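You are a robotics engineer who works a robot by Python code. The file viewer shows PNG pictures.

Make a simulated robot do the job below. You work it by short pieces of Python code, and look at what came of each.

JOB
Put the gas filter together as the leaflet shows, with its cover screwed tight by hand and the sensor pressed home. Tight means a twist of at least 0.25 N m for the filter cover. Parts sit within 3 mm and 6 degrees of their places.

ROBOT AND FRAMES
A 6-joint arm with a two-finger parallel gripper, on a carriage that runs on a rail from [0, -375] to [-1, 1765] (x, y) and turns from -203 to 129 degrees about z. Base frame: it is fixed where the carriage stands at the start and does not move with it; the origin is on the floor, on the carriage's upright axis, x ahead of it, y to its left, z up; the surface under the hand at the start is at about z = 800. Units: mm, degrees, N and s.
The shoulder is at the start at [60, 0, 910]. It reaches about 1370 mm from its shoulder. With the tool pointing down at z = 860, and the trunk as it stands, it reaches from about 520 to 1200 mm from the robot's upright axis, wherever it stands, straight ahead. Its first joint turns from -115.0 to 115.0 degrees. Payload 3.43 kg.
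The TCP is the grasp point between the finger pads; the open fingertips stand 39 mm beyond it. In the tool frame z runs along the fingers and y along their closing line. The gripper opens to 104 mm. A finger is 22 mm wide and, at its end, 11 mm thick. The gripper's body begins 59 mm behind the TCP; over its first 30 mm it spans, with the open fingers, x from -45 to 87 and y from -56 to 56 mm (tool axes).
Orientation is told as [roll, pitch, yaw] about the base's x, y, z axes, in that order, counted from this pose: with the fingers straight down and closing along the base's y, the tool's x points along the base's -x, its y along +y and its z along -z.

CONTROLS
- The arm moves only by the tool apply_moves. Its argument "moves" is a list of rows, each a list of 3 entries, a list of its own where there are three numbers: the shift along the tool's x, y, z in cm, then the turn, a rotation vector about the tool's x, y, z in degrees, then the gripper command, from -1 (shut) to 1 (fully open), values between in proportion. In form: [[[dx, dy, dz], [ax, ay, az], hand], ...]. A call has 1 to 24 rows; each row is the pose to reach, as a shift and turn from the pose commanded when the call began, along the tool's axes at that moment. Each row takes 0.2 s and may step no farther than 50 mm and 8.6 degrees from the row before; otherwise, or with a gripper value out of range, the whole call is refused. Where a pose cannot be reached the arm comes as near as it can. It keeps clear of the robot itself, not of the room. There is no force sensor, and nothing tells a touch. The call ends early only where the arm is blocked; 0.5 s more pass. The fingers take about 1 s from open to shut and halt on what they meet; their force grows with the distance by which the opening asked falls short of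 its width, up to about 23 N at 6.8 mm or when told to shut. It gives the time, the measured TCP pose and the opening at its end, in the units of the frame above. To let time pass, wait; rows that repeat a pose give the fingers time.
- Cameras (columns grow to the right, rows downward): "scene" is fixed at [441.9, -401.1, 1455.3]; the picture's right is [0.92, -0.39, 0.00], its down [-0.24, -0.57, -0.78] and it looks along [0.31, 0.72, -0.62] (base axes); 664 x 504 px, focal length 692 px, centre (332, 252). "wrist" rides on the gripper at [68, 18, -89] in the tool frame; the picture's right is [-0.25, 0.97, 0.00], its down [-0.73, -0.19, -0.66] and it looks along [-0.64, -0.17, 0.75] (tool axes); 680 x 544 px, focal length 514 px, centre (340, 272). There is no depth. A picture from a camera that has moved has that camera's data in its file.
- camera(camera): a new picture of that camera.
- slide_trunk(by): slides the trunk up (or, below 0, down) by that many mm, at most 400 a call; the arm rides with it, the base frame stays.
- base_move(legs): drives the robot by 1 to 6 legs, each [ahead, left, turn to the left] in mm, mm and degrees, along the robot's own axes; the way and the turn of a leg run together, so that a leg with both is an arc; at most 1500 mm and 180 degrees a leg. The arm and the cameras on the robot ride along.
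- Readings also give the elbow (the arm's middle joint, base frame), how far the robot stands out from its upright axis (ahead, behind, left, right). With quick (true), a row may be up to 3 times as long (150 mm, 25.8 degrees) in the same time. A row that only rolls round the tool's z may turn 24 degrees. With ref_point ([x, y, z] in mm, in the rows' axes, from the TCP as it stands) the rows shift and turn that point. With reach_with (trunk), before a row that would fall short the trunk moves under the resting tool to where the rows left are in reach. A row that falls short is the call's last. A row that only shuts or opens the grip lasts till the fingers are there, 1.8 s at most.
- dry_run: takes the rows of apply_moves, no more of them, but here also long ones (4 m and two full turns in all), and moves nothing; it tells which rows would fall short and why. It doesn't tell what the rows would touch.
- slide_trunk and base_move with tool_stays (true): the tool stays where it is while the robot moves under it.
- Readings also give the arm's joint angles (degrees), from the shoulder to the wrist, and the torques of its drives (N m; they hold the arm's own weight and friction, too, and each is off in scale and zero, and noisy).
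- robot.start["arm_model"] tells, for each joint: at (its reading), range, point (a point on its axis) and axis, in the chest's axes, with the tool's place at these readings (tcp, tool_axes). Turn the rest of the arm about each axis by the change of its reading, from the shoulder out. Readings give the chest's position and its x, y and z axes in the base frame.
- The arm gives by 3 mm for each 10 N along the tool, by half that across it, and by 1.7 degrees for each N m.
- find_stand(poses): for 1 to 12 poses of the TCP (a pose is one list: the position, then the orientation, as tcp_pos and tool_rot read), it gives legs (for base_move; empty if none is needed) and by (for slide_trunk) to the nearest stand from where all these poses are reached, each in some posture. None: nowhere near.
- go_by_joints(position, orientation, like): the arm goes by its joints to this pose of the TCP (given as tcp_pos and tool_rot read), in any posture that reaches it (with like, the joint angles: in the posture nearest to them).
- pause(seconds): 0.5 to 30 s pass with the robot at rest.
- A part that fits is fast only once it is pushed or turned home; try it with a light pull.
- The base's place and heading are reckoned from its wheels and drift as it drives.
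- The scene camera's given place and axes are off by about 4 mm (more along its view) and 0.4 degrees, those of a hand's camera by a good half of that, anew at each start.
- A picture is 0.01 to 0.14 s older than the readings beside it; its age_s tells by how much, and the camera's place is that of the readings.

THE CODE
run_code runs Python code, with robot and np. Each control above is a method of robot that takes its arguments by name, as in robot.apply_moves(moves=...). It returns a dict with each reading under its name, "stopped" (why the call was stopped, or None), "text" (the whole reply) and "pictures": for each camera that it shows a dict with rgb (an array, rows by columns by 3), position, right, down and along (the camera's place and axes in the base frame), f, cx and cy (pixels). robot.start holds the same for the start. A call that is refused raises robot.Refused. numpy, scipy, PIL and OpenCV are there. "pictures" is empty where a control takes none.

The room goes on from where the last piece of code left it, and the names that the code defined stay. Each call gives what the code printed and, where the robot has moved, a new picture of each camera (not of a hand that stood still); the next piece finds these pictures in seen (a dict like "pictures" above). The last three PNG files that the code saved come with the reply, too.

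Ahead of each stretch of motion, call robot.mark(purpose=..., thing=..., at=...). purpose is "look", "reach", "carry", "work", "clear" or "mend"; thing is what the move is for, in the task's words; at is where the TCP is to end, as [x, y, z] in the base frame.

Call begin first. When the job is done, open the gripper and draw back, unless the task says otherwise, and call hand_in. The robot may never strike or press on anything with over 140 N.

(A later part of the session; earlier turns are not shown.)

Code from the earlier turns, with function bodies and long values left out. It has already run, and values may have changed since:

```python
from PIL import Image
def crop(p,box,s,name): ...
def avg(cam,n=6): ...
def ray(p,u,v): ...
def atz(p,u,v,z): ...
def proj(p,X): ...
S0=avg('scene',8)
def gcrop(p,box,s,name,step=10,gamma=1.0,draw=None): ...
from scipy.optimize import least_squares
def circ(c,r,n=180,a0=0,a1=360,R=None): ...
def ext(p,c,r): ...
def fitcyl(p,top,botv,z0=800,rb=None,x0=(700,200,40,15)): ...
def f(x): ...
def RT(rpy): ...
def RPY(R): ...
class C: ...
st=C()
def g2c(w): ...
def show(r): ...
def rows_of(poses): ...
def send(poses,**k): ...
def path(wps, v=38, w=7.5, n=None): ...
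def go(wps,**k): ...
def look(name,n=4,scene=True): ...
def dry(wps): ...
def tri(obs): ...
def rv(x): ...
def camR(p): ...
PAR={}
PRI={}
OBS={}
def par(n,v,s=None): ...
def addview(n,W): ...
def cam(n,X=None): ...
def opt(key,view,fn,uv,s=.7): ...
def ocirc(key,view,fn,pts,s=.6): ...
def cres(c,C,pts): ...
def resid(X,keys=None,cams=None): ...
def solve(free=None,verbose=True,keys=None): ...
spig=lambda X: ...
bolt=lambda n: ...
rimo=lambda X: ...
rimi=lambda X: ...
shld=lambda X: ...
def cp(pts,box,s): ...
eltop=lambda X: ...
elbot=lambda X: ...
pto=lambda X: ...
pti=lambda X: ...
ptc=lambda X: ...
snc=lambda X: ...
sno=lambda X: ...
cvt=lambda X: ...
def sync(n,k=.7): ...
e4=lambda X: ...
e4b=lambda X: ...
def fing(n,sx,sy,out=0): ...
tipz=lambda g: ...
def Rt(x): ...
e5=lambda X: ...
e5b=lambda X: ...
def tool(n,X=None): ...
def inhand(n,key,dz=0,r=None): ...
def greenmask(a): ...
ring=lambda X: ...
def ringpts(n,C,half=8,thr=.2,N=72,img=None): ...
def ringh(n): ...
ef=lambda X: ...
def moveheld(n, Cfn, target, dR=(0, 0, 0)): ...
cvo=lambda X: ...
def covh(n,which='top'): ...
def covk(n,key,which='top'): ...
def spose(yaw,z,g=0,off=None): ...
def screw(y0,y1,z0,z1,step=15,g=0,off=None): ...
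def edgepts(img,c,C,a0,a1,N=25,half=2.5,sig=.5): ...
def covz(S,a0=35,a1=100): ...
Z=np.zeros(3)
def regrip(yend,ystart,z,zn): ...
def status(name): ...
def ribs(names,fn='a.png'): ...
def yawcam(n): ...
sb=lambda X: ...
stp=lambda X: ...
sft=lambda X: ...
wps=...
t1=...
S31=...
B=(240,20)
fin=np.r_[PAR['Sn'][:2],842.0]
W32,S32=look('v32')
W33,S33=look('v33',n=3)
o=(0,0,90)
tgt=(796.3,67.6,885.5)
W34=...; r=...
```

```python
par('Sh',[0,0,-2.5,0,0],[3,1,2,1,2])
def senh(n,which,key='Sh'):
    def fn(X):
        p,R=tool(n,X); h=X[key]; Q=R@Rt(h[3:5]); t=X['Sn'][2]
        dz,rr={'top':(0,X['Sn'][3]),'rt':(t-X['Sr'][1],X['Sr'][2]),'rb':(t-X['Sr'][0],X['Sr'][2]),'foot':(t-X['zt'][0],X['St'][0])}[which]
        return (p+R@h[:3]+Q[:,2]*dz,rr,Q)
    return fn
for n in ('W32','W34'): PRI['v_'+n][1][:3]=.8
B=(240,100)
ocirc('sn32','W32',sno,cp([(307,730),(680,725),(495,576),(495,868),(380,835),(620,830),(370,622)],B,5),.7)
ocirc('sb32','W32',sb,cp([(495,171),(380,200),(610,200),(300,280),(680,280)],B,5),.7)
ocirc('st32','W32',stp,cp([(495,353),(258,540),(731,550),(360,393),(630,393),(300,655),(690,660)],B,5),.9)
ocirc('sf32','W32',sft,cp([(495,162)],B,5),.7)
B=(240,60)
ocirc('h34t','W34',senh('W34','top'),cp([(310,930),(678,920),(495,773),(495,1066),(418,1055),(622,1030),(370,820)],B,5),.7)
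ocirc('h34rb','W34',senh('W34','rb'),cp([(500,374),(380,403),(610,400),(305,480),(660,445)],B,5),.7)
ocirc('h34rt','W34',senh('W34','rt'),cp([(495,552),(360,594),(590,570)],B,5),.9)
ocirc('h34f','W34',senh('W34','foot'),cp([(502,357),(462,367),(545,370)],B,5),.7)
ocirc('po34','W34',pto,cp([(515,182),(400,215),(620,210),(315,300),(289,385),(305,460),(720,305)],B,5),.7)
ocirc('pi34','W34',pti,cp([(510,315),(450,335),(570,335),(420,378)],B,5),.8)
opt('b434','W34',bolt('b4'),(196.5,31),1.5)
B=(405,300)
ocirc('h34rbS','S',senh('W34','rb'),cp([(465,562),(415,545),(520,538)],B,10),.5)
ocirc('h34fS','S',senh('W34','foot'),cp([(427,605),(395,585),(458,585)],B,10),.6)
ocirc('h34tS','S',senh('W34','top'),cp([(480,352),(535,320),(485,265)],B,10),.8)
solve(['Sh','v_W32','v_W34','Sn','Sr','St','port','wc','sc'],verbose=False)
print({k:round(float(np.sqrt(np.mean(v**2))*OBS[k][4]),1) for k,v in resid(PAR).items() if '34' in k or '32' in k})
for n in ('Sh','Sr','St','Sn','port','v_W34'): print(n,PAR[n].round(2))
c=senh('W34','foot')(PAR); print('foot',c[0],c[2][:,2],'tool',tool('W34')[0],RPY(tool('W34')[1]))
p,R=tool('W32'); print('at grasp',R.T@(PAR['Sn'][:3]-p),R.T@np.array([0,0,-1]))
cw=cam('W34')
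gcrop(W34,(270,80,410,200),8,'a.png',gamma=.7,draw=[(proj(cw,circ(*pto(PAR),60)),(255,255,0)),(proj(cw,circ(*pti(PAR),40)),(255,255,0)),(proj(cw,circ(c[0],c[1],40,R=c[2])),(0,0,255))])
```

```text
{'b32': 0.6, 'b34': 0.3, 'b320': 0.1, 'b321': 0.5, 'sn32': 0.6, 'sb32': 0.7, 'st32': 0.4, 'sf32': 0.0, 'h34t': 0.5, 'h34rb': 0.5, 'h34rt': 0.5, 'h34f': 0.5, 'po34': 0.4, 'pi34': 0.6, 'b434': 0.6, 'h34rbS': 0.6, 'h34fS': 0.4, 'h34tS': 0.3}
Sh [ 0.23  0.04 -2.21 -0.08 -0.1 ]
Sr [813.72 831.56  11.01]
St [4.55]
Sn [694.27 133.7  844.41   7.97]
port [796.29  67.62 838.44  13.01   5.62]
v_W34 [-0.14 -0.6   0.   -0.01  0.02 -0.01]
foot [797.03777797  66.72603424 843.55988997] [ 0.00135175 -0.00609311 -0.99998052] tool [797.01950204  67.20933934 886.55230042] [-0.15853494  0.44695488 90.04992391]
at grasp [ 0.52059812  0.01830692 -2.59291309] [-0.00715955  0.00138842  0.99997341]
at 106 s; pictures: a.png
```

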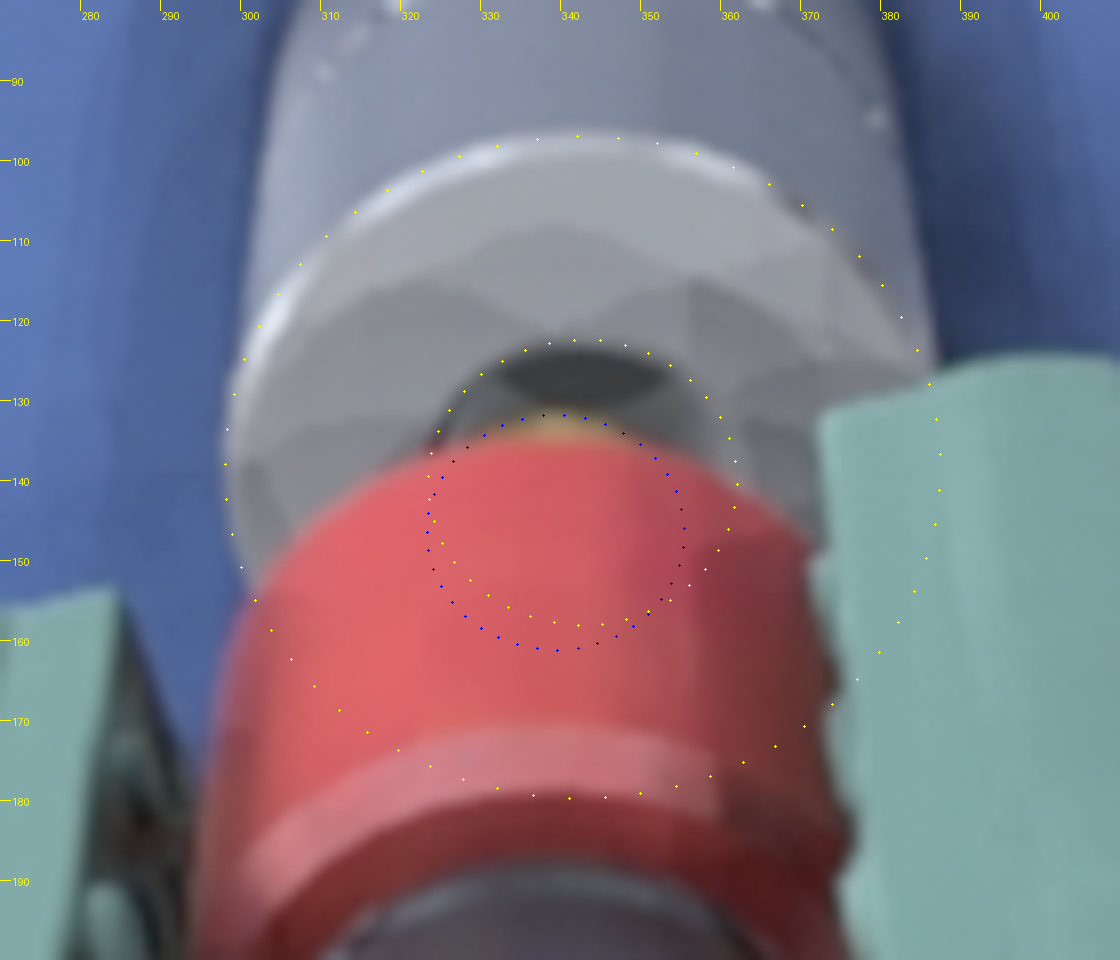

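```python
pn=st.p+np.array([-0.6,0.75,835.5-843.56]); Rn=rv([0.2,-0.1,0])@st.R
robot.mark(purpose='carry',thing='sensor',at=[float(x) for x in pn])
p0=pn.copy(); p0[2]=st.p[2]-1
r=send([(p0,Rn,0)]+[(p0+(pn-p0)*k,Rn,0) for k in (.2,.42,.64,.85,1)])
W35,S35=look('v35'); addview('W35',W35)
gcrop(W35,(240,60,440,300),5,'a.png',gamma=.7)
gcrop(S35,(405,300,495,390),10,'b.png',gamma=.7)
```

```text
t 107.0 pos [796.3, 67.7, 878.0] rot [-0.3, 0.1, 90.0] grip 21.5 stopped None
   cmd [795.7  68.4 877.4] [-0.1 -0.2 90. ] j [2.3, 42.3, 0.0, 112.7, -0.4, 24.7, -92.0] tq [-6.19, -56.86, -4.04, -11.15, 0.1, 0.06, 0.72]
W35 cam-derived [794.9  69.3 877.8] [-3.600e-01  1.000e-02  8.999e+01] read [796.3  67.7 878. ] [-0.3  0.1 90. ]
at 107 s; pictures: scene, wrist, a.png, b.png
```

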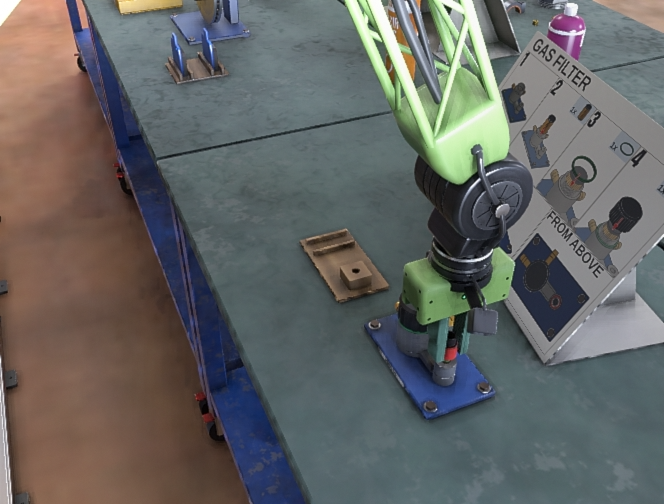

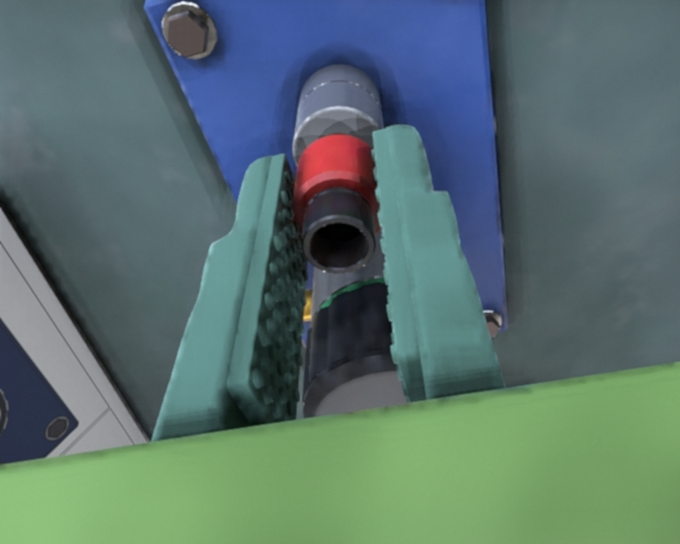

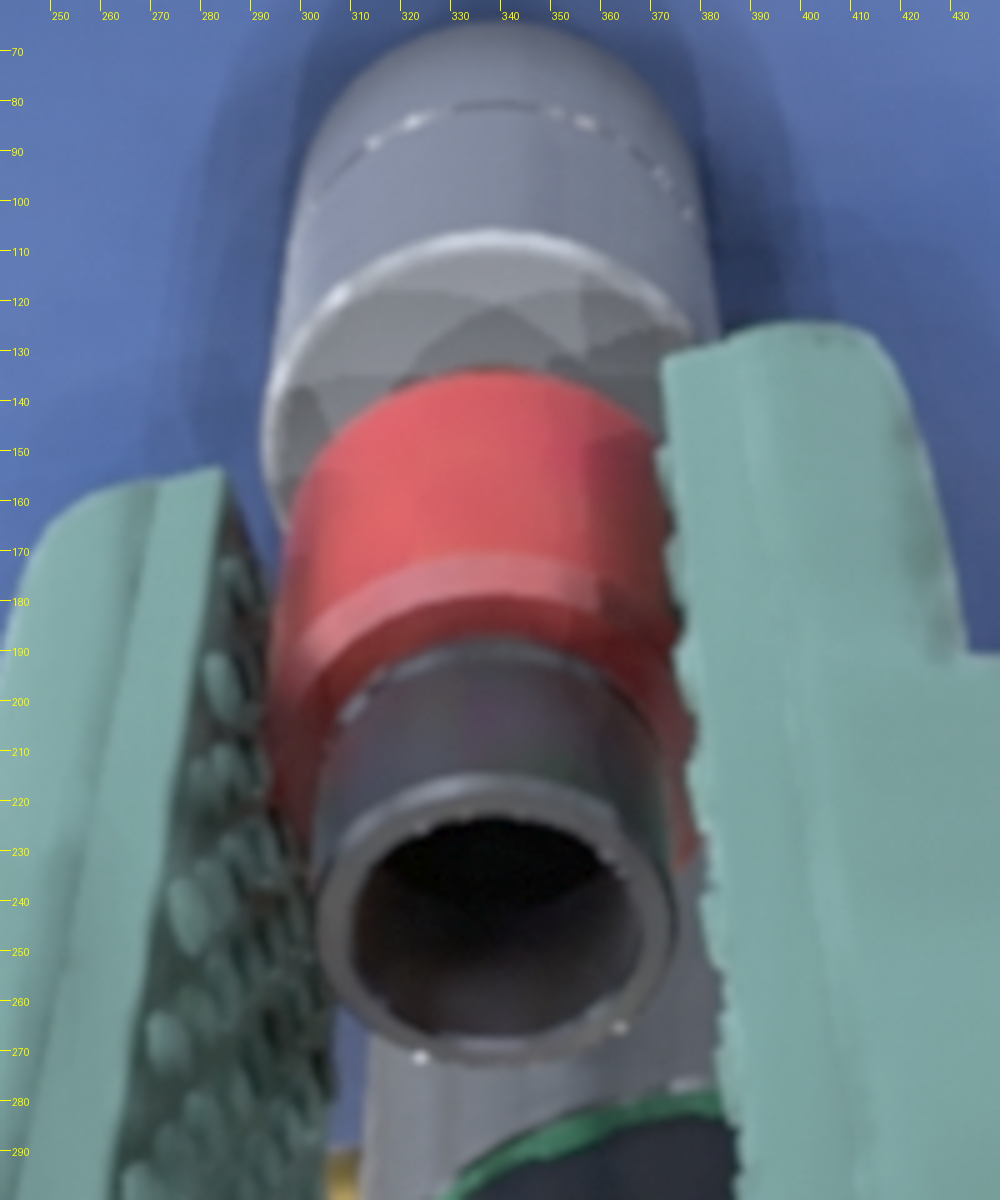

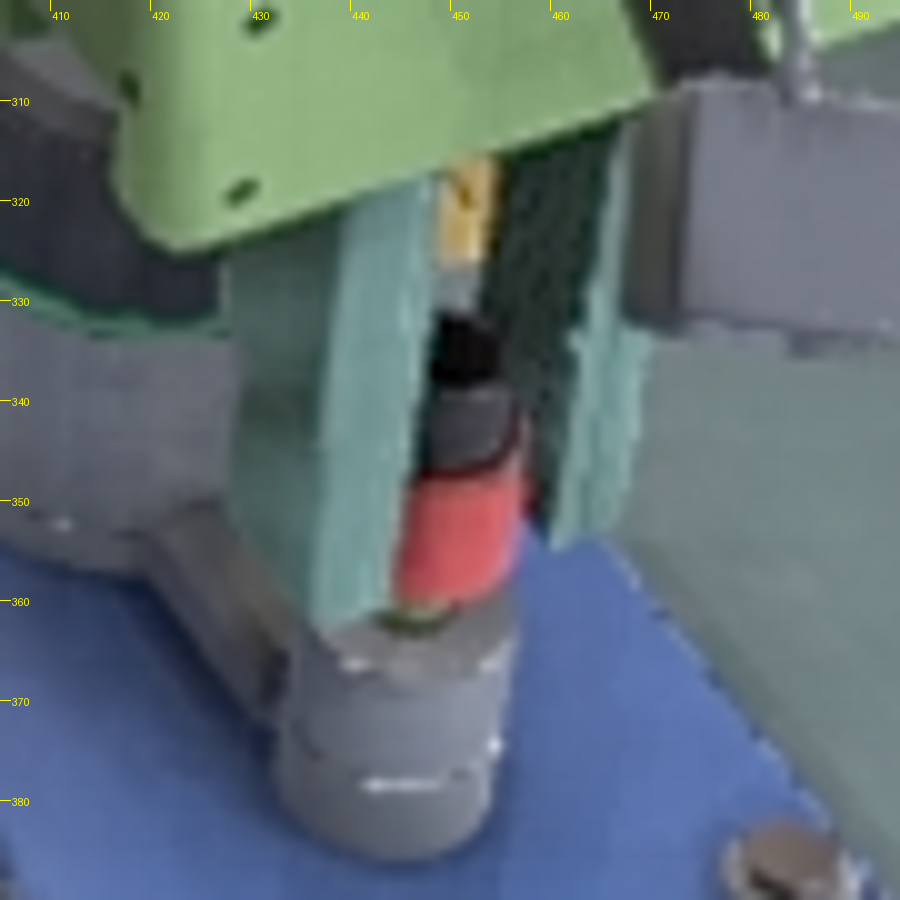

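```python
pn=np.array([795.9,68.0,861.0]); p0=st.p.copy(); Rn=st.R
robot.mark(purpose='work',thing='sensor',at=[796.2,67.8,866.8])
r=send([(p0+(pn-p0)*k,Rn,0) for k in (.12,.3,.48,.64,.78,.9,1)])
W36,S36=look('v36'); addview('W36',W36)
gcrop(W36,(240,60,440,300),5,'a.png',gamma=.7)
gcrop(S36,(405,300,495,390),10,'b.png',gamma=.7)
```

```text
t 108.6 pos [795.0, 69.1, 866.9] rot [-0.2, 0.2, 90.0] grip 21.5 stopped None
   cmd [795.9  68.  861. ] [-0.1 -0.2 90. ] j [2.3, 43.2, 0.0, 112.7, -0.7, 24.0, -91.6] tq [-5.66, -46.94, -4.13, -10.02, 0.19, -1.65, 0.64]
W36 cam-derived [795.3  68.7 866.5] [-0.21  0.14 90.03] read [795.   69.1 866.9] [-0.2  0.2 90. ]
at 109 s; pictures: scene, wrist, a.png, b.png
```

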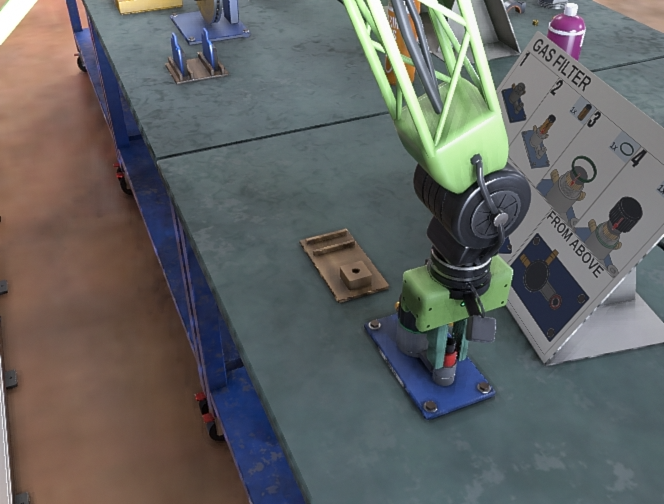

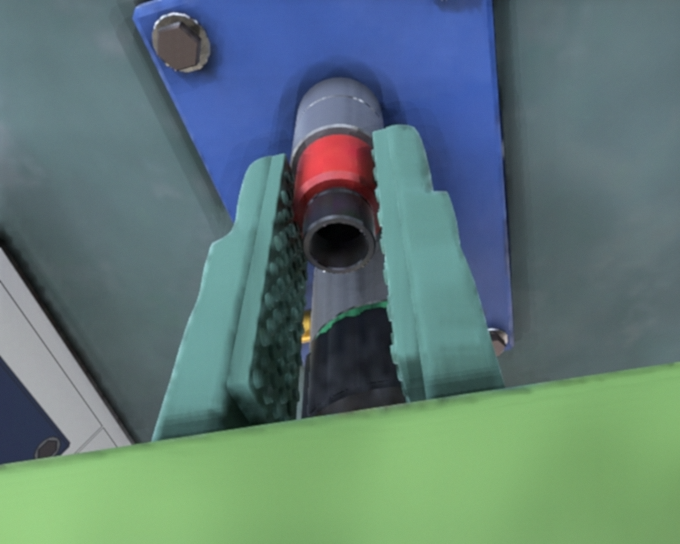

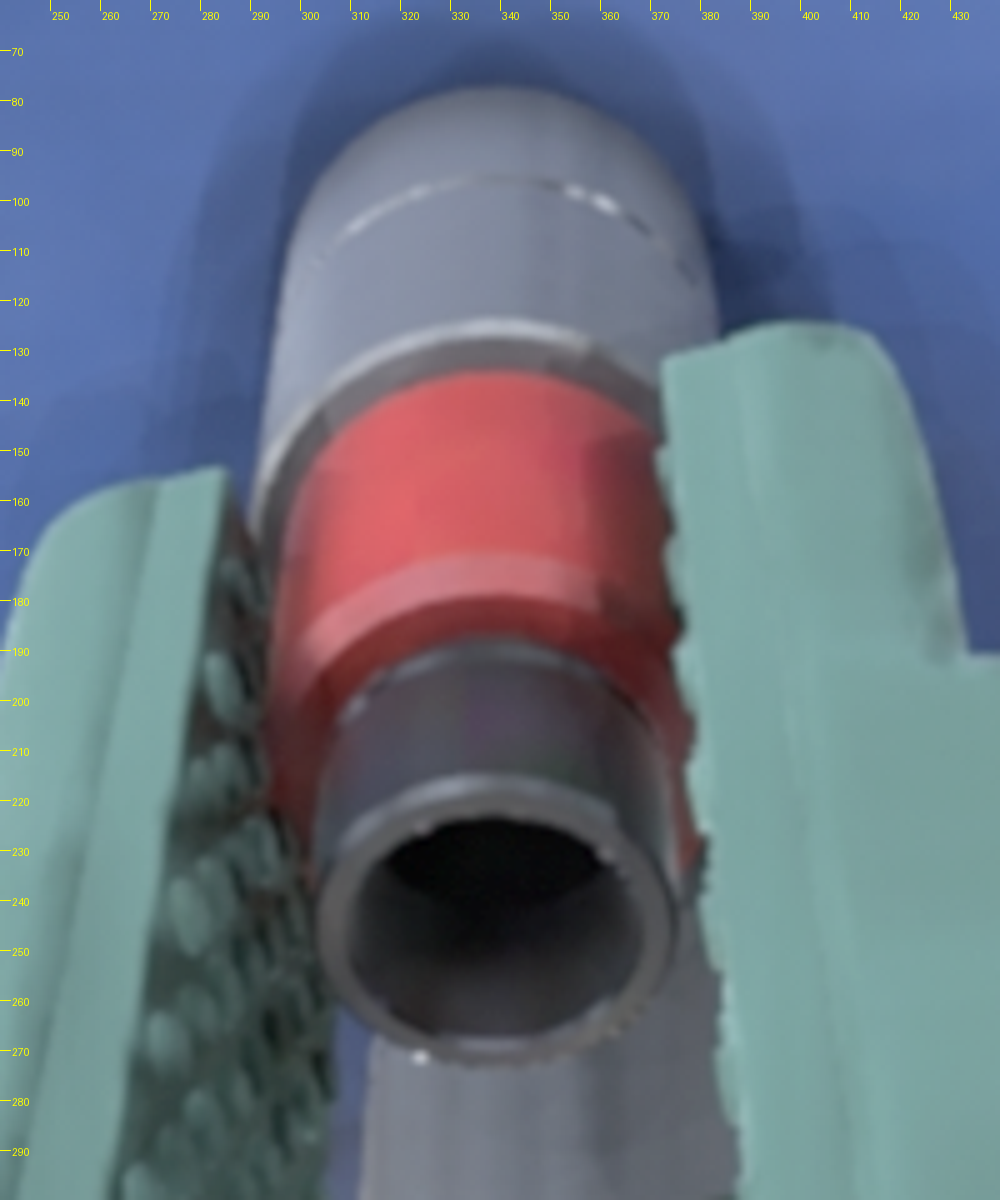

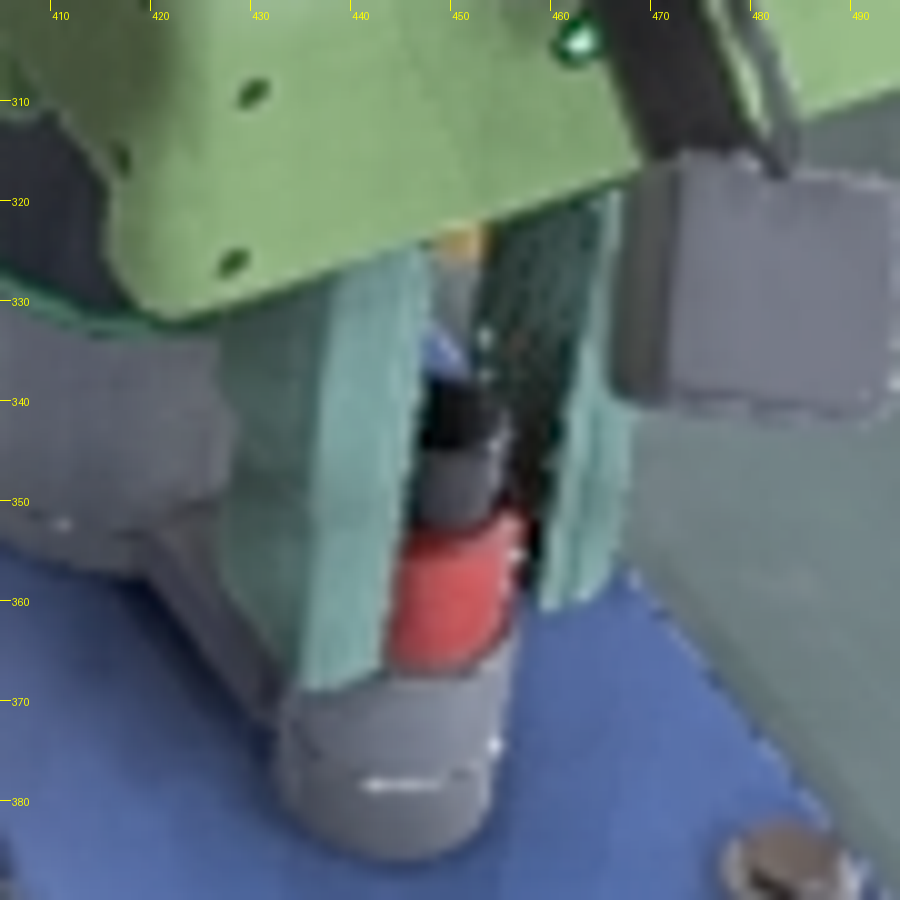

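```python
par('Sh36',PAR['Sh'],[1,.3,1,.5,1]); PRI['v_W36'][1][:3]=.8
B=(240,60)
ocirc('h36t','W36',senh('W36','top','Sh36'),cp([(310,930),(680,920),(495,773),(495,1067),(418,1055),(622,1030),(370,820)],B,5),.7)
ocirc('h36rb','W36',senh('W36','rb','Sh36'),cp([(495,370),(380,400),(610,398),(305,478),(660,443)],B,5),.7)
ocirc('po36','W36',pto,cp([(495,317),(400,338),(590,337),(310,400),(252,500),(650,378)],B,5),.7)
opt('b436','W36',bolt('b4'),(175.5,46),1.5)
B=(405,300)
ocirc('h36rbS','S',senh('W36','rb','Sh36'),cp([(435,668),(388,652),(490,648)],B,10),.5)
OBS['ax36']=('x',None,lambda X:(senh('W36','foot','Sh36')(X)[0][:2]-X['port'][:2])/.3,None,1)
solve(['Sh36','v_W36'],keys=['h36t','h36rb','po36','b436','h36rbS','ax36'])
c=senh('W36','rb','Sh36')(PAR); print('red bottom',c[0],'port',PAR['port'][:3],c[2][:,2])
robot.mark(purpose='work',thing='sensor',at=[795.9,68,868.5])
r=send([(np.array([795.9,67.9,z]),st.R,0) for z in (864,867,869.0)])
W37,S37=look('v37'); addview('W37',W37)
a=np.hstack([W36['rgb'][70:200,280:400],W37['rgb'][70:200,280:400]]); Image.fromarray(a).resize((1440,780),Image.BICUBIC).save('a.png')
```

```text
Sh36 [ 0.53  0.13 -2.61  0.09 -0.18] +- [0.3 0.1 0.4 0.3 0.4]
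v_W36 [ 1.14 -0.6   0.54  0.    0.01  0.01] +- [0.2 0.2 0.5 0.1 0.1 0.1]
{'h36t': 0.4, 'h36rb': 0.3, 'po36': 0.8, 'b436': 1.5, 'h36rbS': 0.6, 'ax36': 0.4}
red bottom [796.29199951  67.78622968 839.16551664] port [796.28601855  67.62453122 838.44080657] [ 5.00125977e-03  3.16275305e-04 -9.99987444e-01]
t 109.4 pos [795.1, 69.1, 866.9] rot [-0.1, 0.4, 90.0] grip 21.5 stopped None
   cmd [795.9  67.9 869. ] [-0.1 -0.2 90. ] j [2.3, 43.1, 0.0, 112.7, -0.7, 24.1, -91.6] tq [-6.07, -60.42, -3.71, -14.64, 0.17, -1.35, 0.73]
W37 cam-derived [795.3  68.7 866.5] [-0.11  0.13 90.03] read [795.1  69.1 866.9] [-0.1  0.4 90. ]
at 109 s; pictures: scene, wrist, a.png
```

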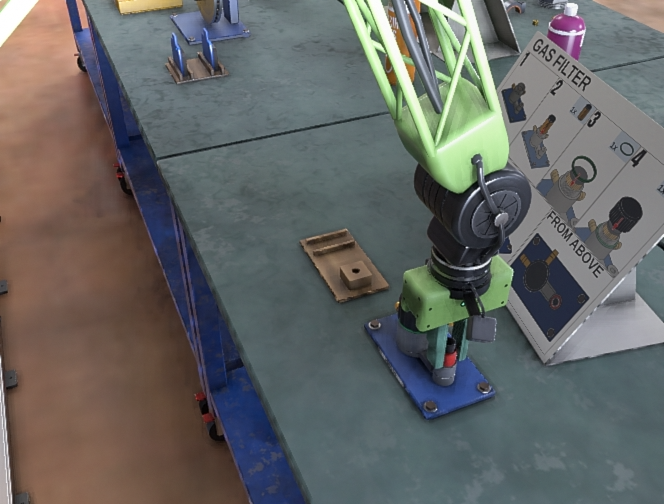

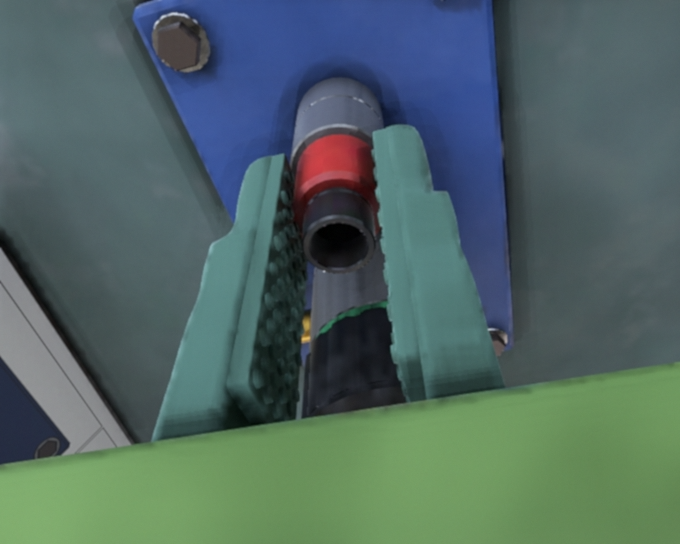

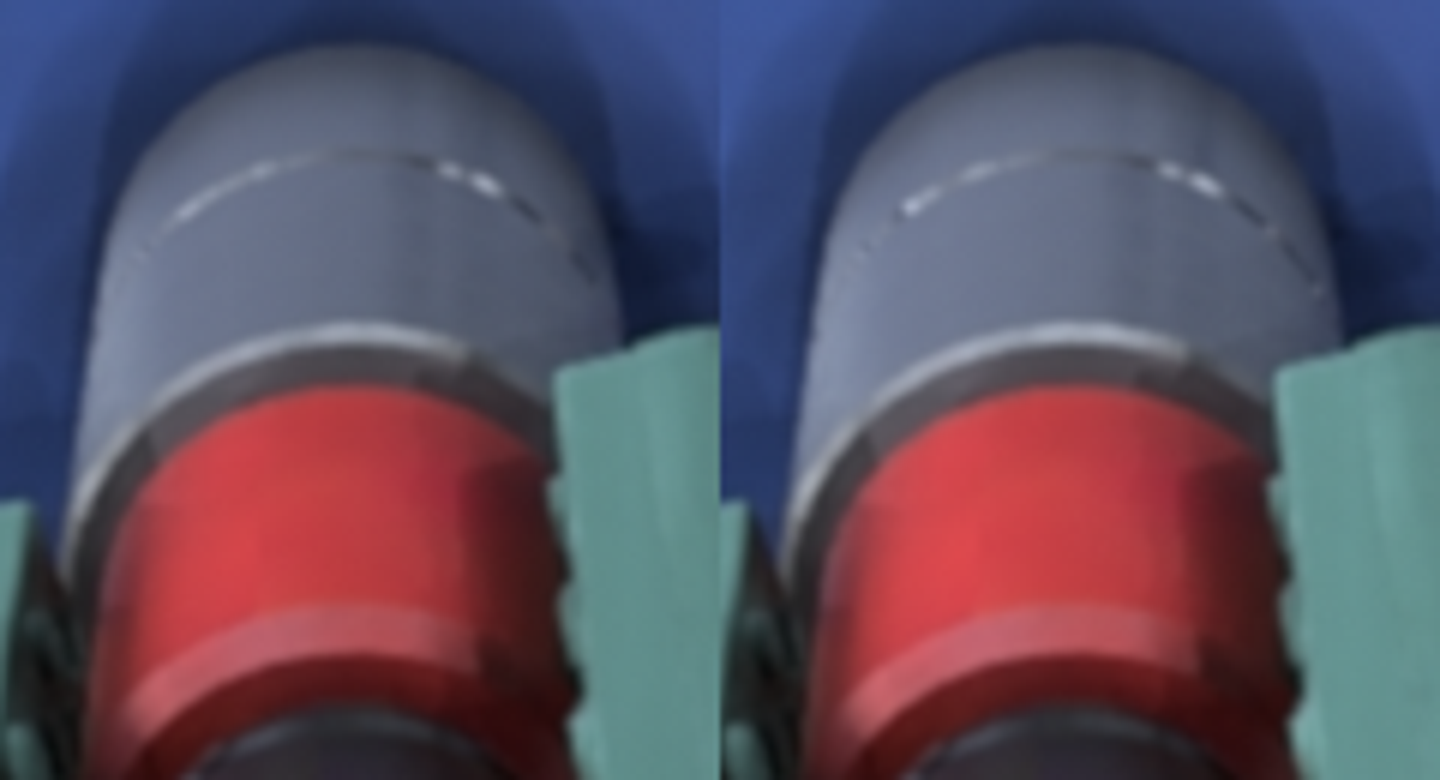

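```python
robot.mark(purpose='work',thing='sensor',at=[795.5,67.6,866.5])
r=send([(np.array([795.1,67.5,z]),st.R,0) for z in (866,862.5,859.5,857.5)])
W38,S38=look('v38',n=3)
r=send([(np.array([795.1,67.5,z]),st.R,0) for z in (861,865,868,869.5)])
W39,S39=look('v39',n=3)
a=np.hstack([W['rgb'][70:280,280:400] for W in (W37,W38,W39)]); Image.fromarray(a).resize((1440,840),Image.BICUBIC).save('a.png')
a=np.hstack([S['rgb'][325:390,425:475] for S in (S37,S38,S39)]); Image.fromarray(a).resize((1350,585),Image.BICUBIC).save('b.png')
```

```text
t 110.4 pos [794.9, 69.0, 866.8] rot [-0.3, 0.2, 90.1] grip 21.5 stopped None
   cmd [795.1  67.5 857.5] [-0.1 -0.2 90. ] j [2.3, 43.2, 0.0, 112.7, -0.5, 23.8, -91.9] tq [-5.84, -38.39, -4.38, -2.72, 0.02, 0.53, 0.77]
t 111.4 pos [795.1, 68.9, 866.9] rot [0.0, 0.1, 90.1] grip 21.5 stopped None
   cmd [795.1  67.5 869.5] [-0.1 -0.2 90. ] j [2.4, 43.1, 0.0, 112.7, -0.1, 24.2, -92.4] tq [-2.67, -62.82, -4.17, -12.63, -0.17, 0.19, 0.66]
at 111 s; pictures: scene, wrist, a.png, b.png
```

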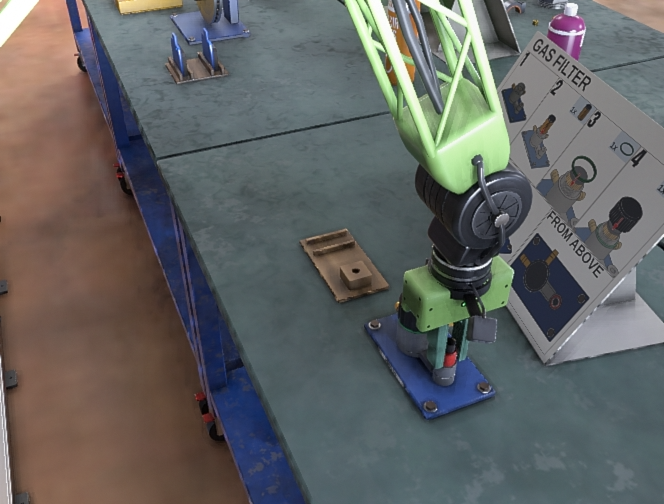

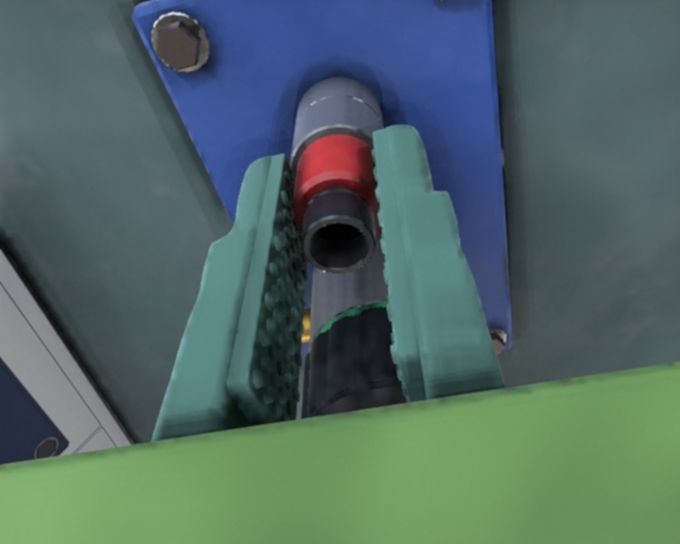

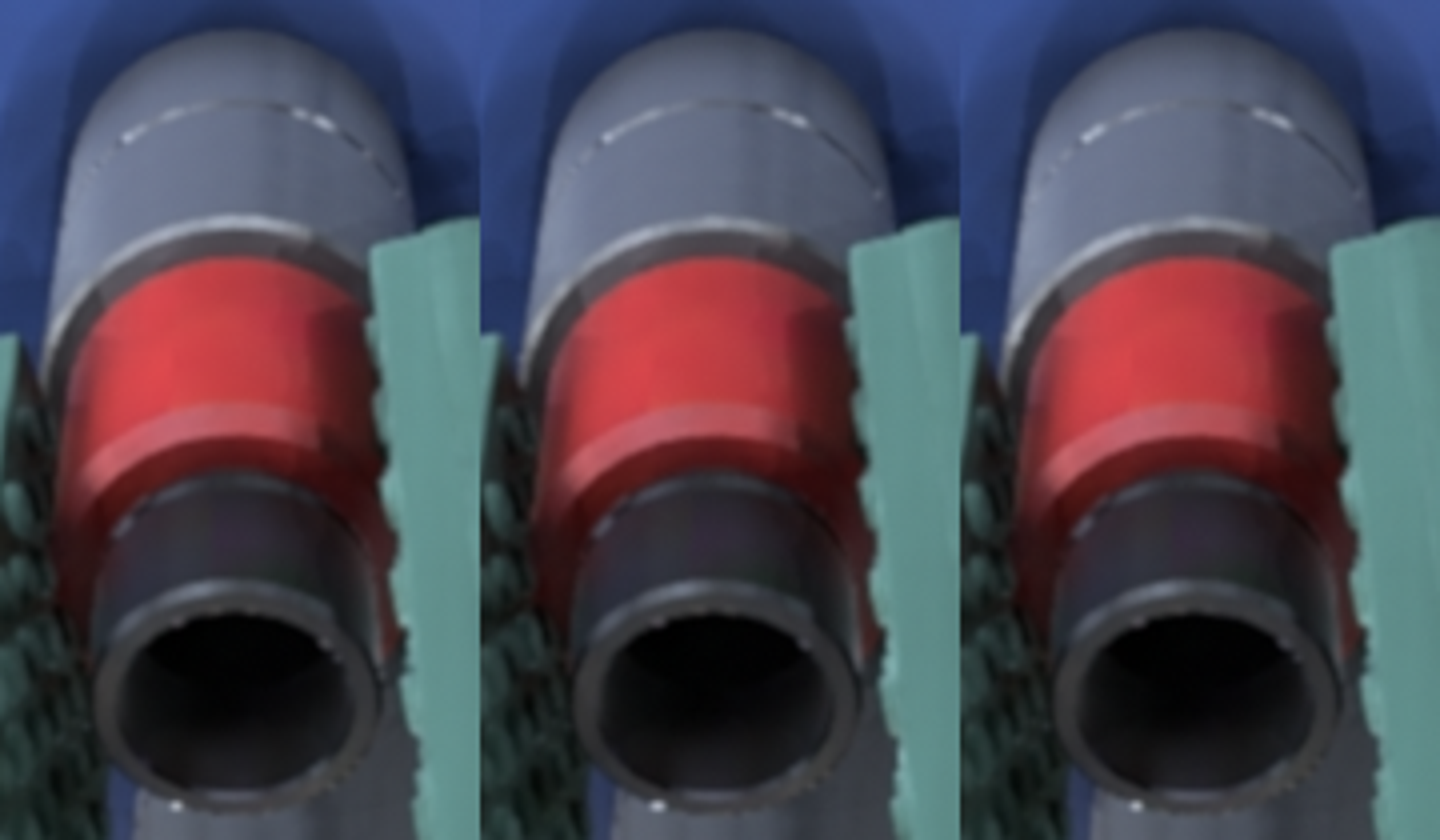

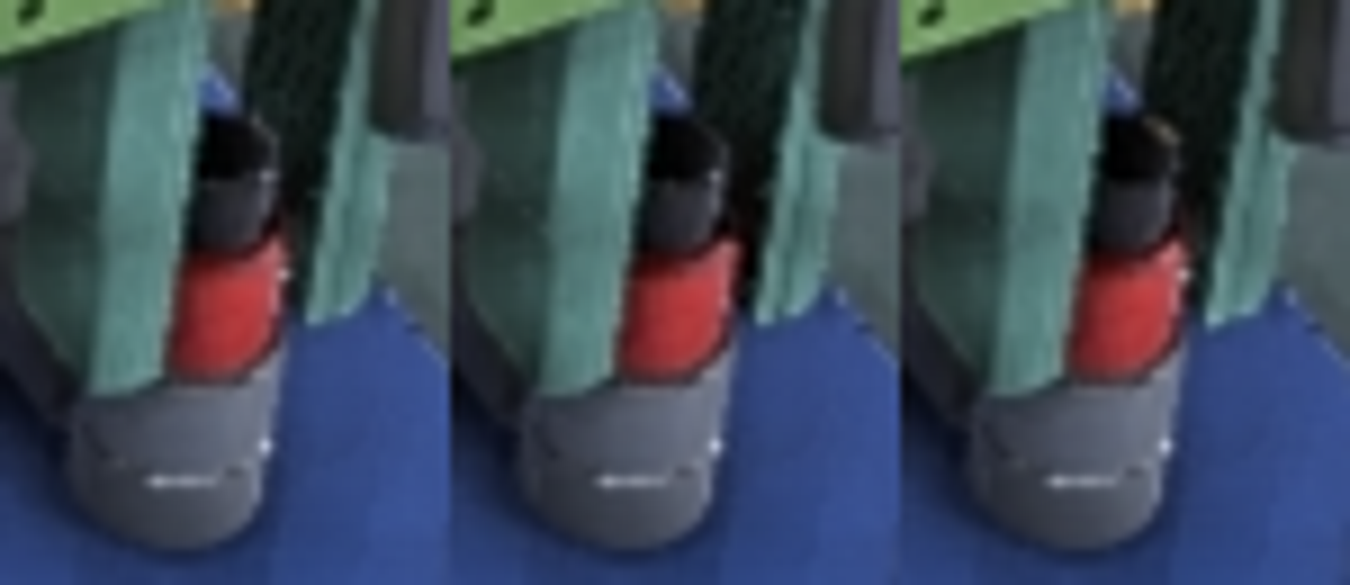

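```python
robot.mark(purpose='clear',thing='sensor',at=[790,40,1010])
p=np.array([795.3,67.6,867.0])
r=send([(p,st.R,0),(p,st.R,42)])
o=(0,0,90)
r=go([((795.3,67.5,905),o,62),((792,55,965),o,90),((788,40,1010),o,104)],v=28)
W40,S40=look('v40',n=5)
gcrop(S40,(350,270,510,430),7,'a.png',gamma=.75)
d=np.abs(S40['rgb'].astype(int)-S0['rgb'].astype(int)).max(2)
Image.fromarray(np.hstack([S0['rgb'],S40['rgb']])).save('b.png')
Image.fromarray(W40['rgb']).resize((1360,1088),Image.BICUBIC).save('c.png')
print('cover top',covz(S40,55,95))
```

```text
t 112.1 pos [795.7, 67.4, 865.9] rot [0.0, 0.0, 90.1] grip 41.4 stopped None
   cmd [795.3  67.6 867. ] [-0.1 -0.2 90. ] j [2.4, 43.2, 0.0, 112.7, 0.0, 24.1, -92.5] tq [-4.24, -58.26, -4.43, -11.64, -0.01, -0.18, 0.65]
t 114.2 pos [789.4, 40.6, 1009.5] rot [0.0, 0.2, 90.1] grip 103.9 stopped None
   cmd [ 788.   40. 1010.] [ 0.  0. 90.] j [4.5, 33.2, 0.0, 109.6, -0.3, 37.2, -94.3] tq [-4.11, -52.43, -3.76, -15.91, -0.11, 0.0, 0.74]
cover top 887.89
at 114 s; pictures: scene, wrist, a.png, b.png, c.png
```

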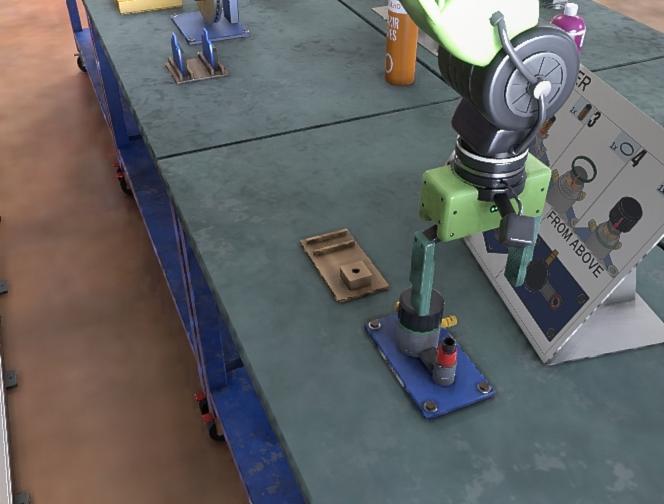

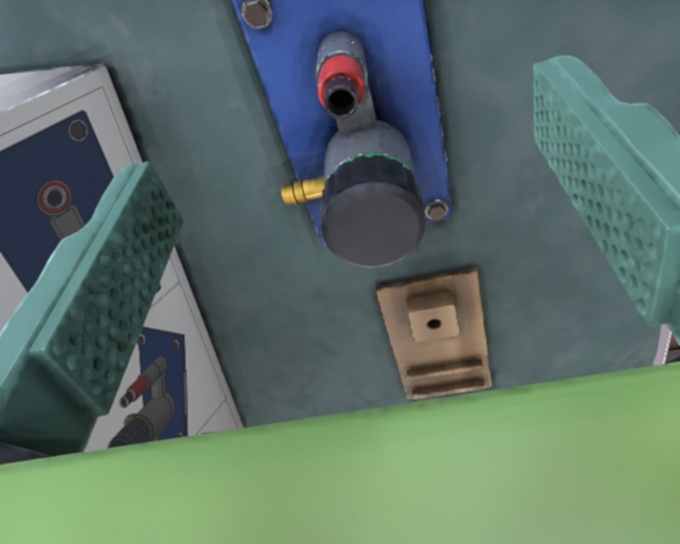

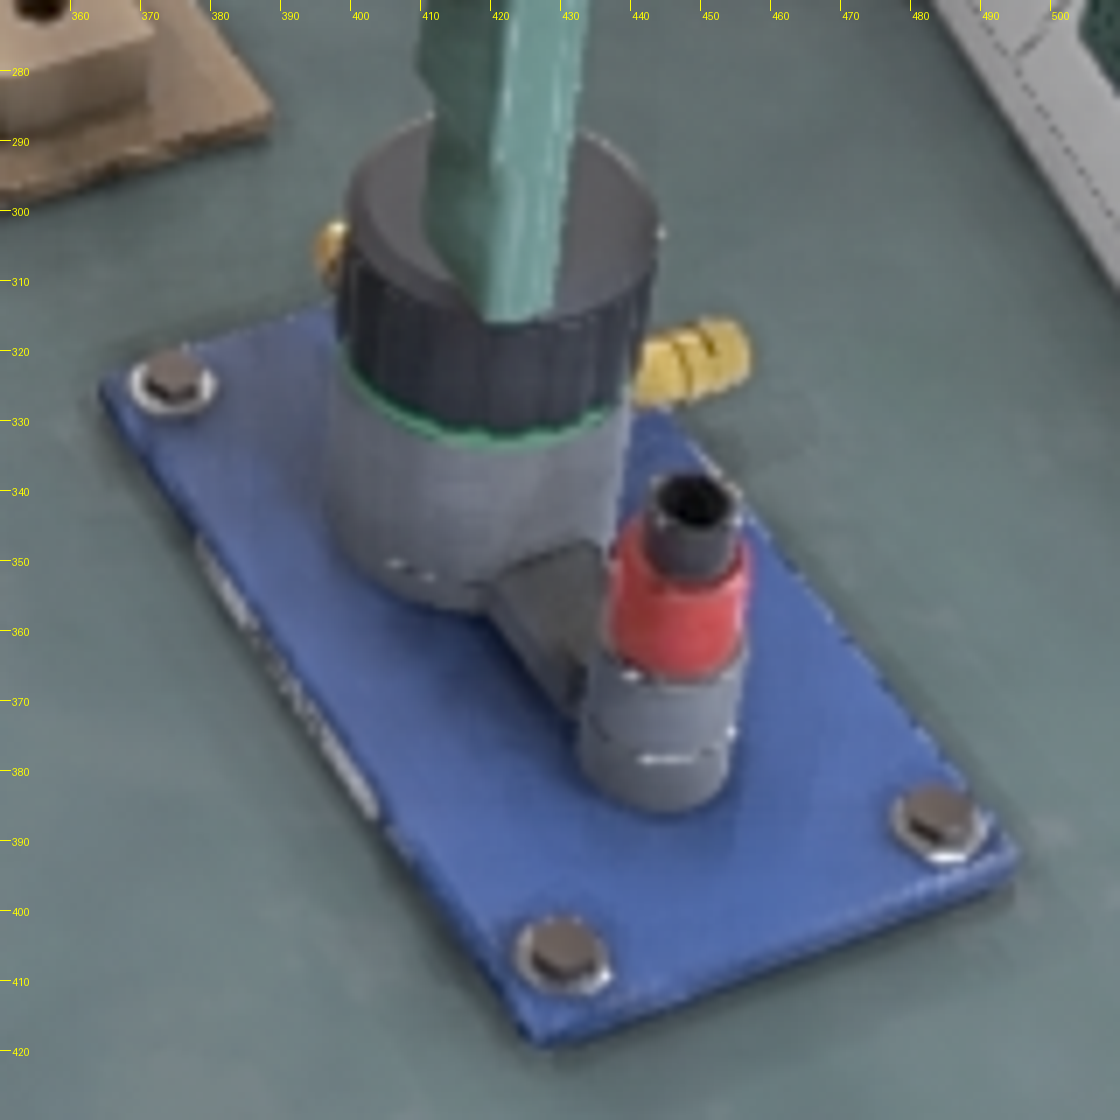

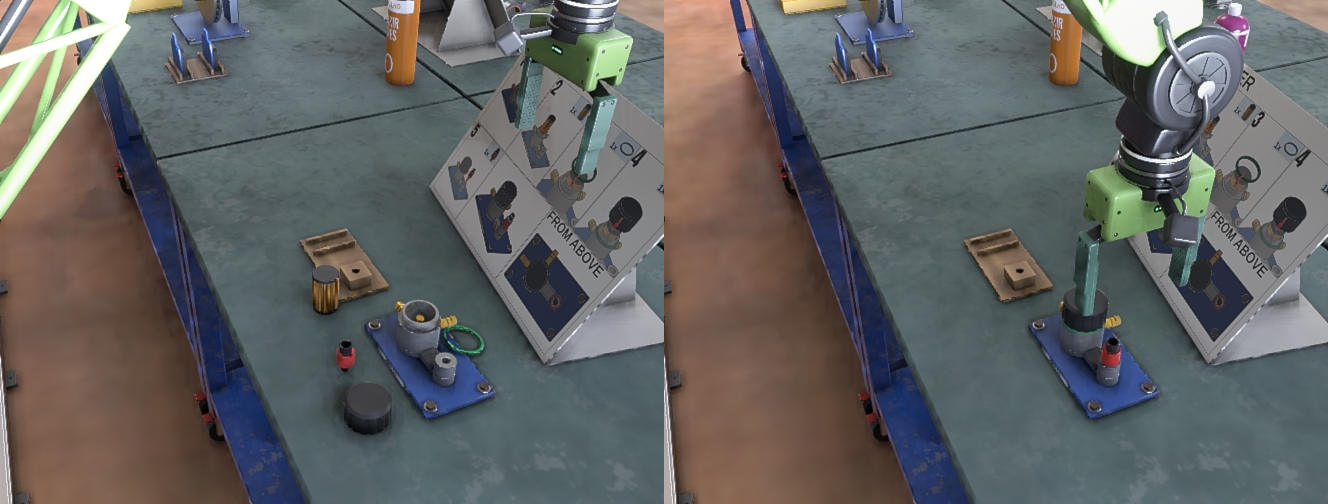

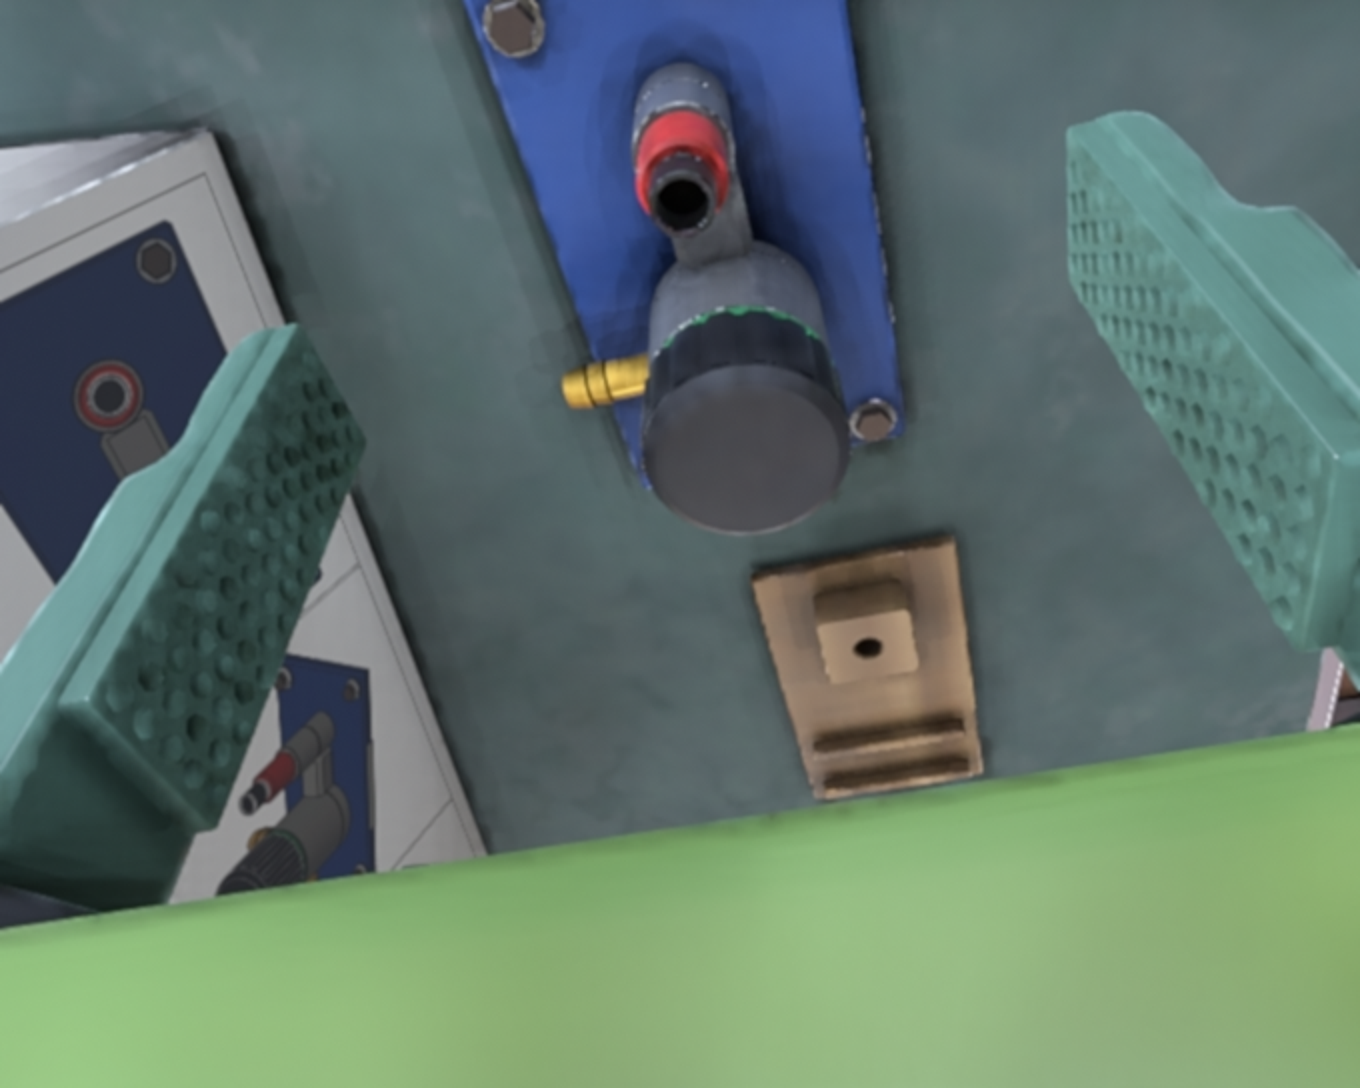

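```python
addview('W40',W40)
opt('b440','W40',bolt('b4'),(256.5,14.5),1); opt('b140','W40',bolt('b1'),(436.3,211.5),1)
solve(['v_W40'],verbose=False,keys=['b440','b140'])
cw=cam('W40')
p=np.array([(748,535),(680,512),(815,505),(645,460),(849,450),(745,366)])/2
print('cover top',least_squares(lambda x:cres(cw,(np.r_[PAR['H'],x[0]],PAR['Co'][1]),p),[880]).x+PAR['Cv'][2]-PAR['Co'][0])
print('sensor top',tri([(cw,341,100),(cam('S'),449.2,341.8)]),'expected',PAR['port'][:2],PAR['port'][2]+45.2-14)
a=np.hstack([S['rgb'][280:345,390:450] for S in (S31,S40)]); Image.fromarray(a).resize((1200,650),Image.BICUBIC).save('a.png')
```

```text
W40 cam-derived [ 788.8   40.7 1010.3] [2.00e-02 2.00e-02 9.01e+01] read [ 789.4   40.6 1009.5] [ 0.   0.2 90.1]
cover top [882.3196523]
sensor top (array([795.5,  65.9, 871.8]), [0.2, 0.2]) expected [796.28601855  67.62453122] 869.6408065707383
at 114 s; pictures: a.png
```

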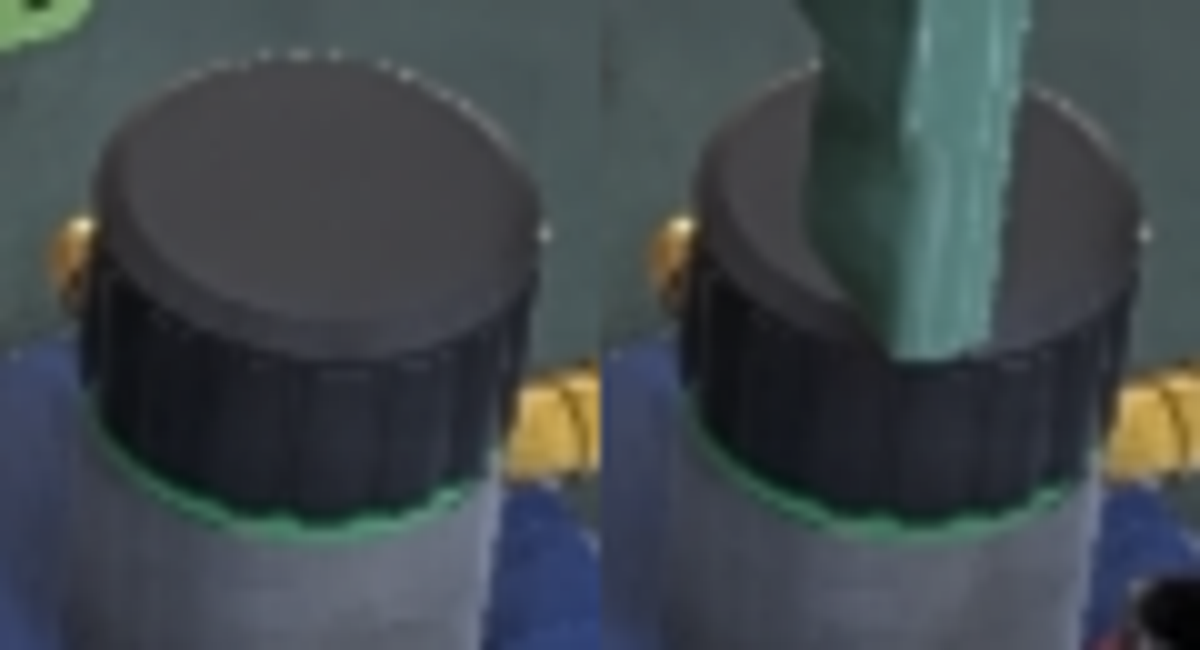

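Request:
hand_in()

```text
Handed in.
```

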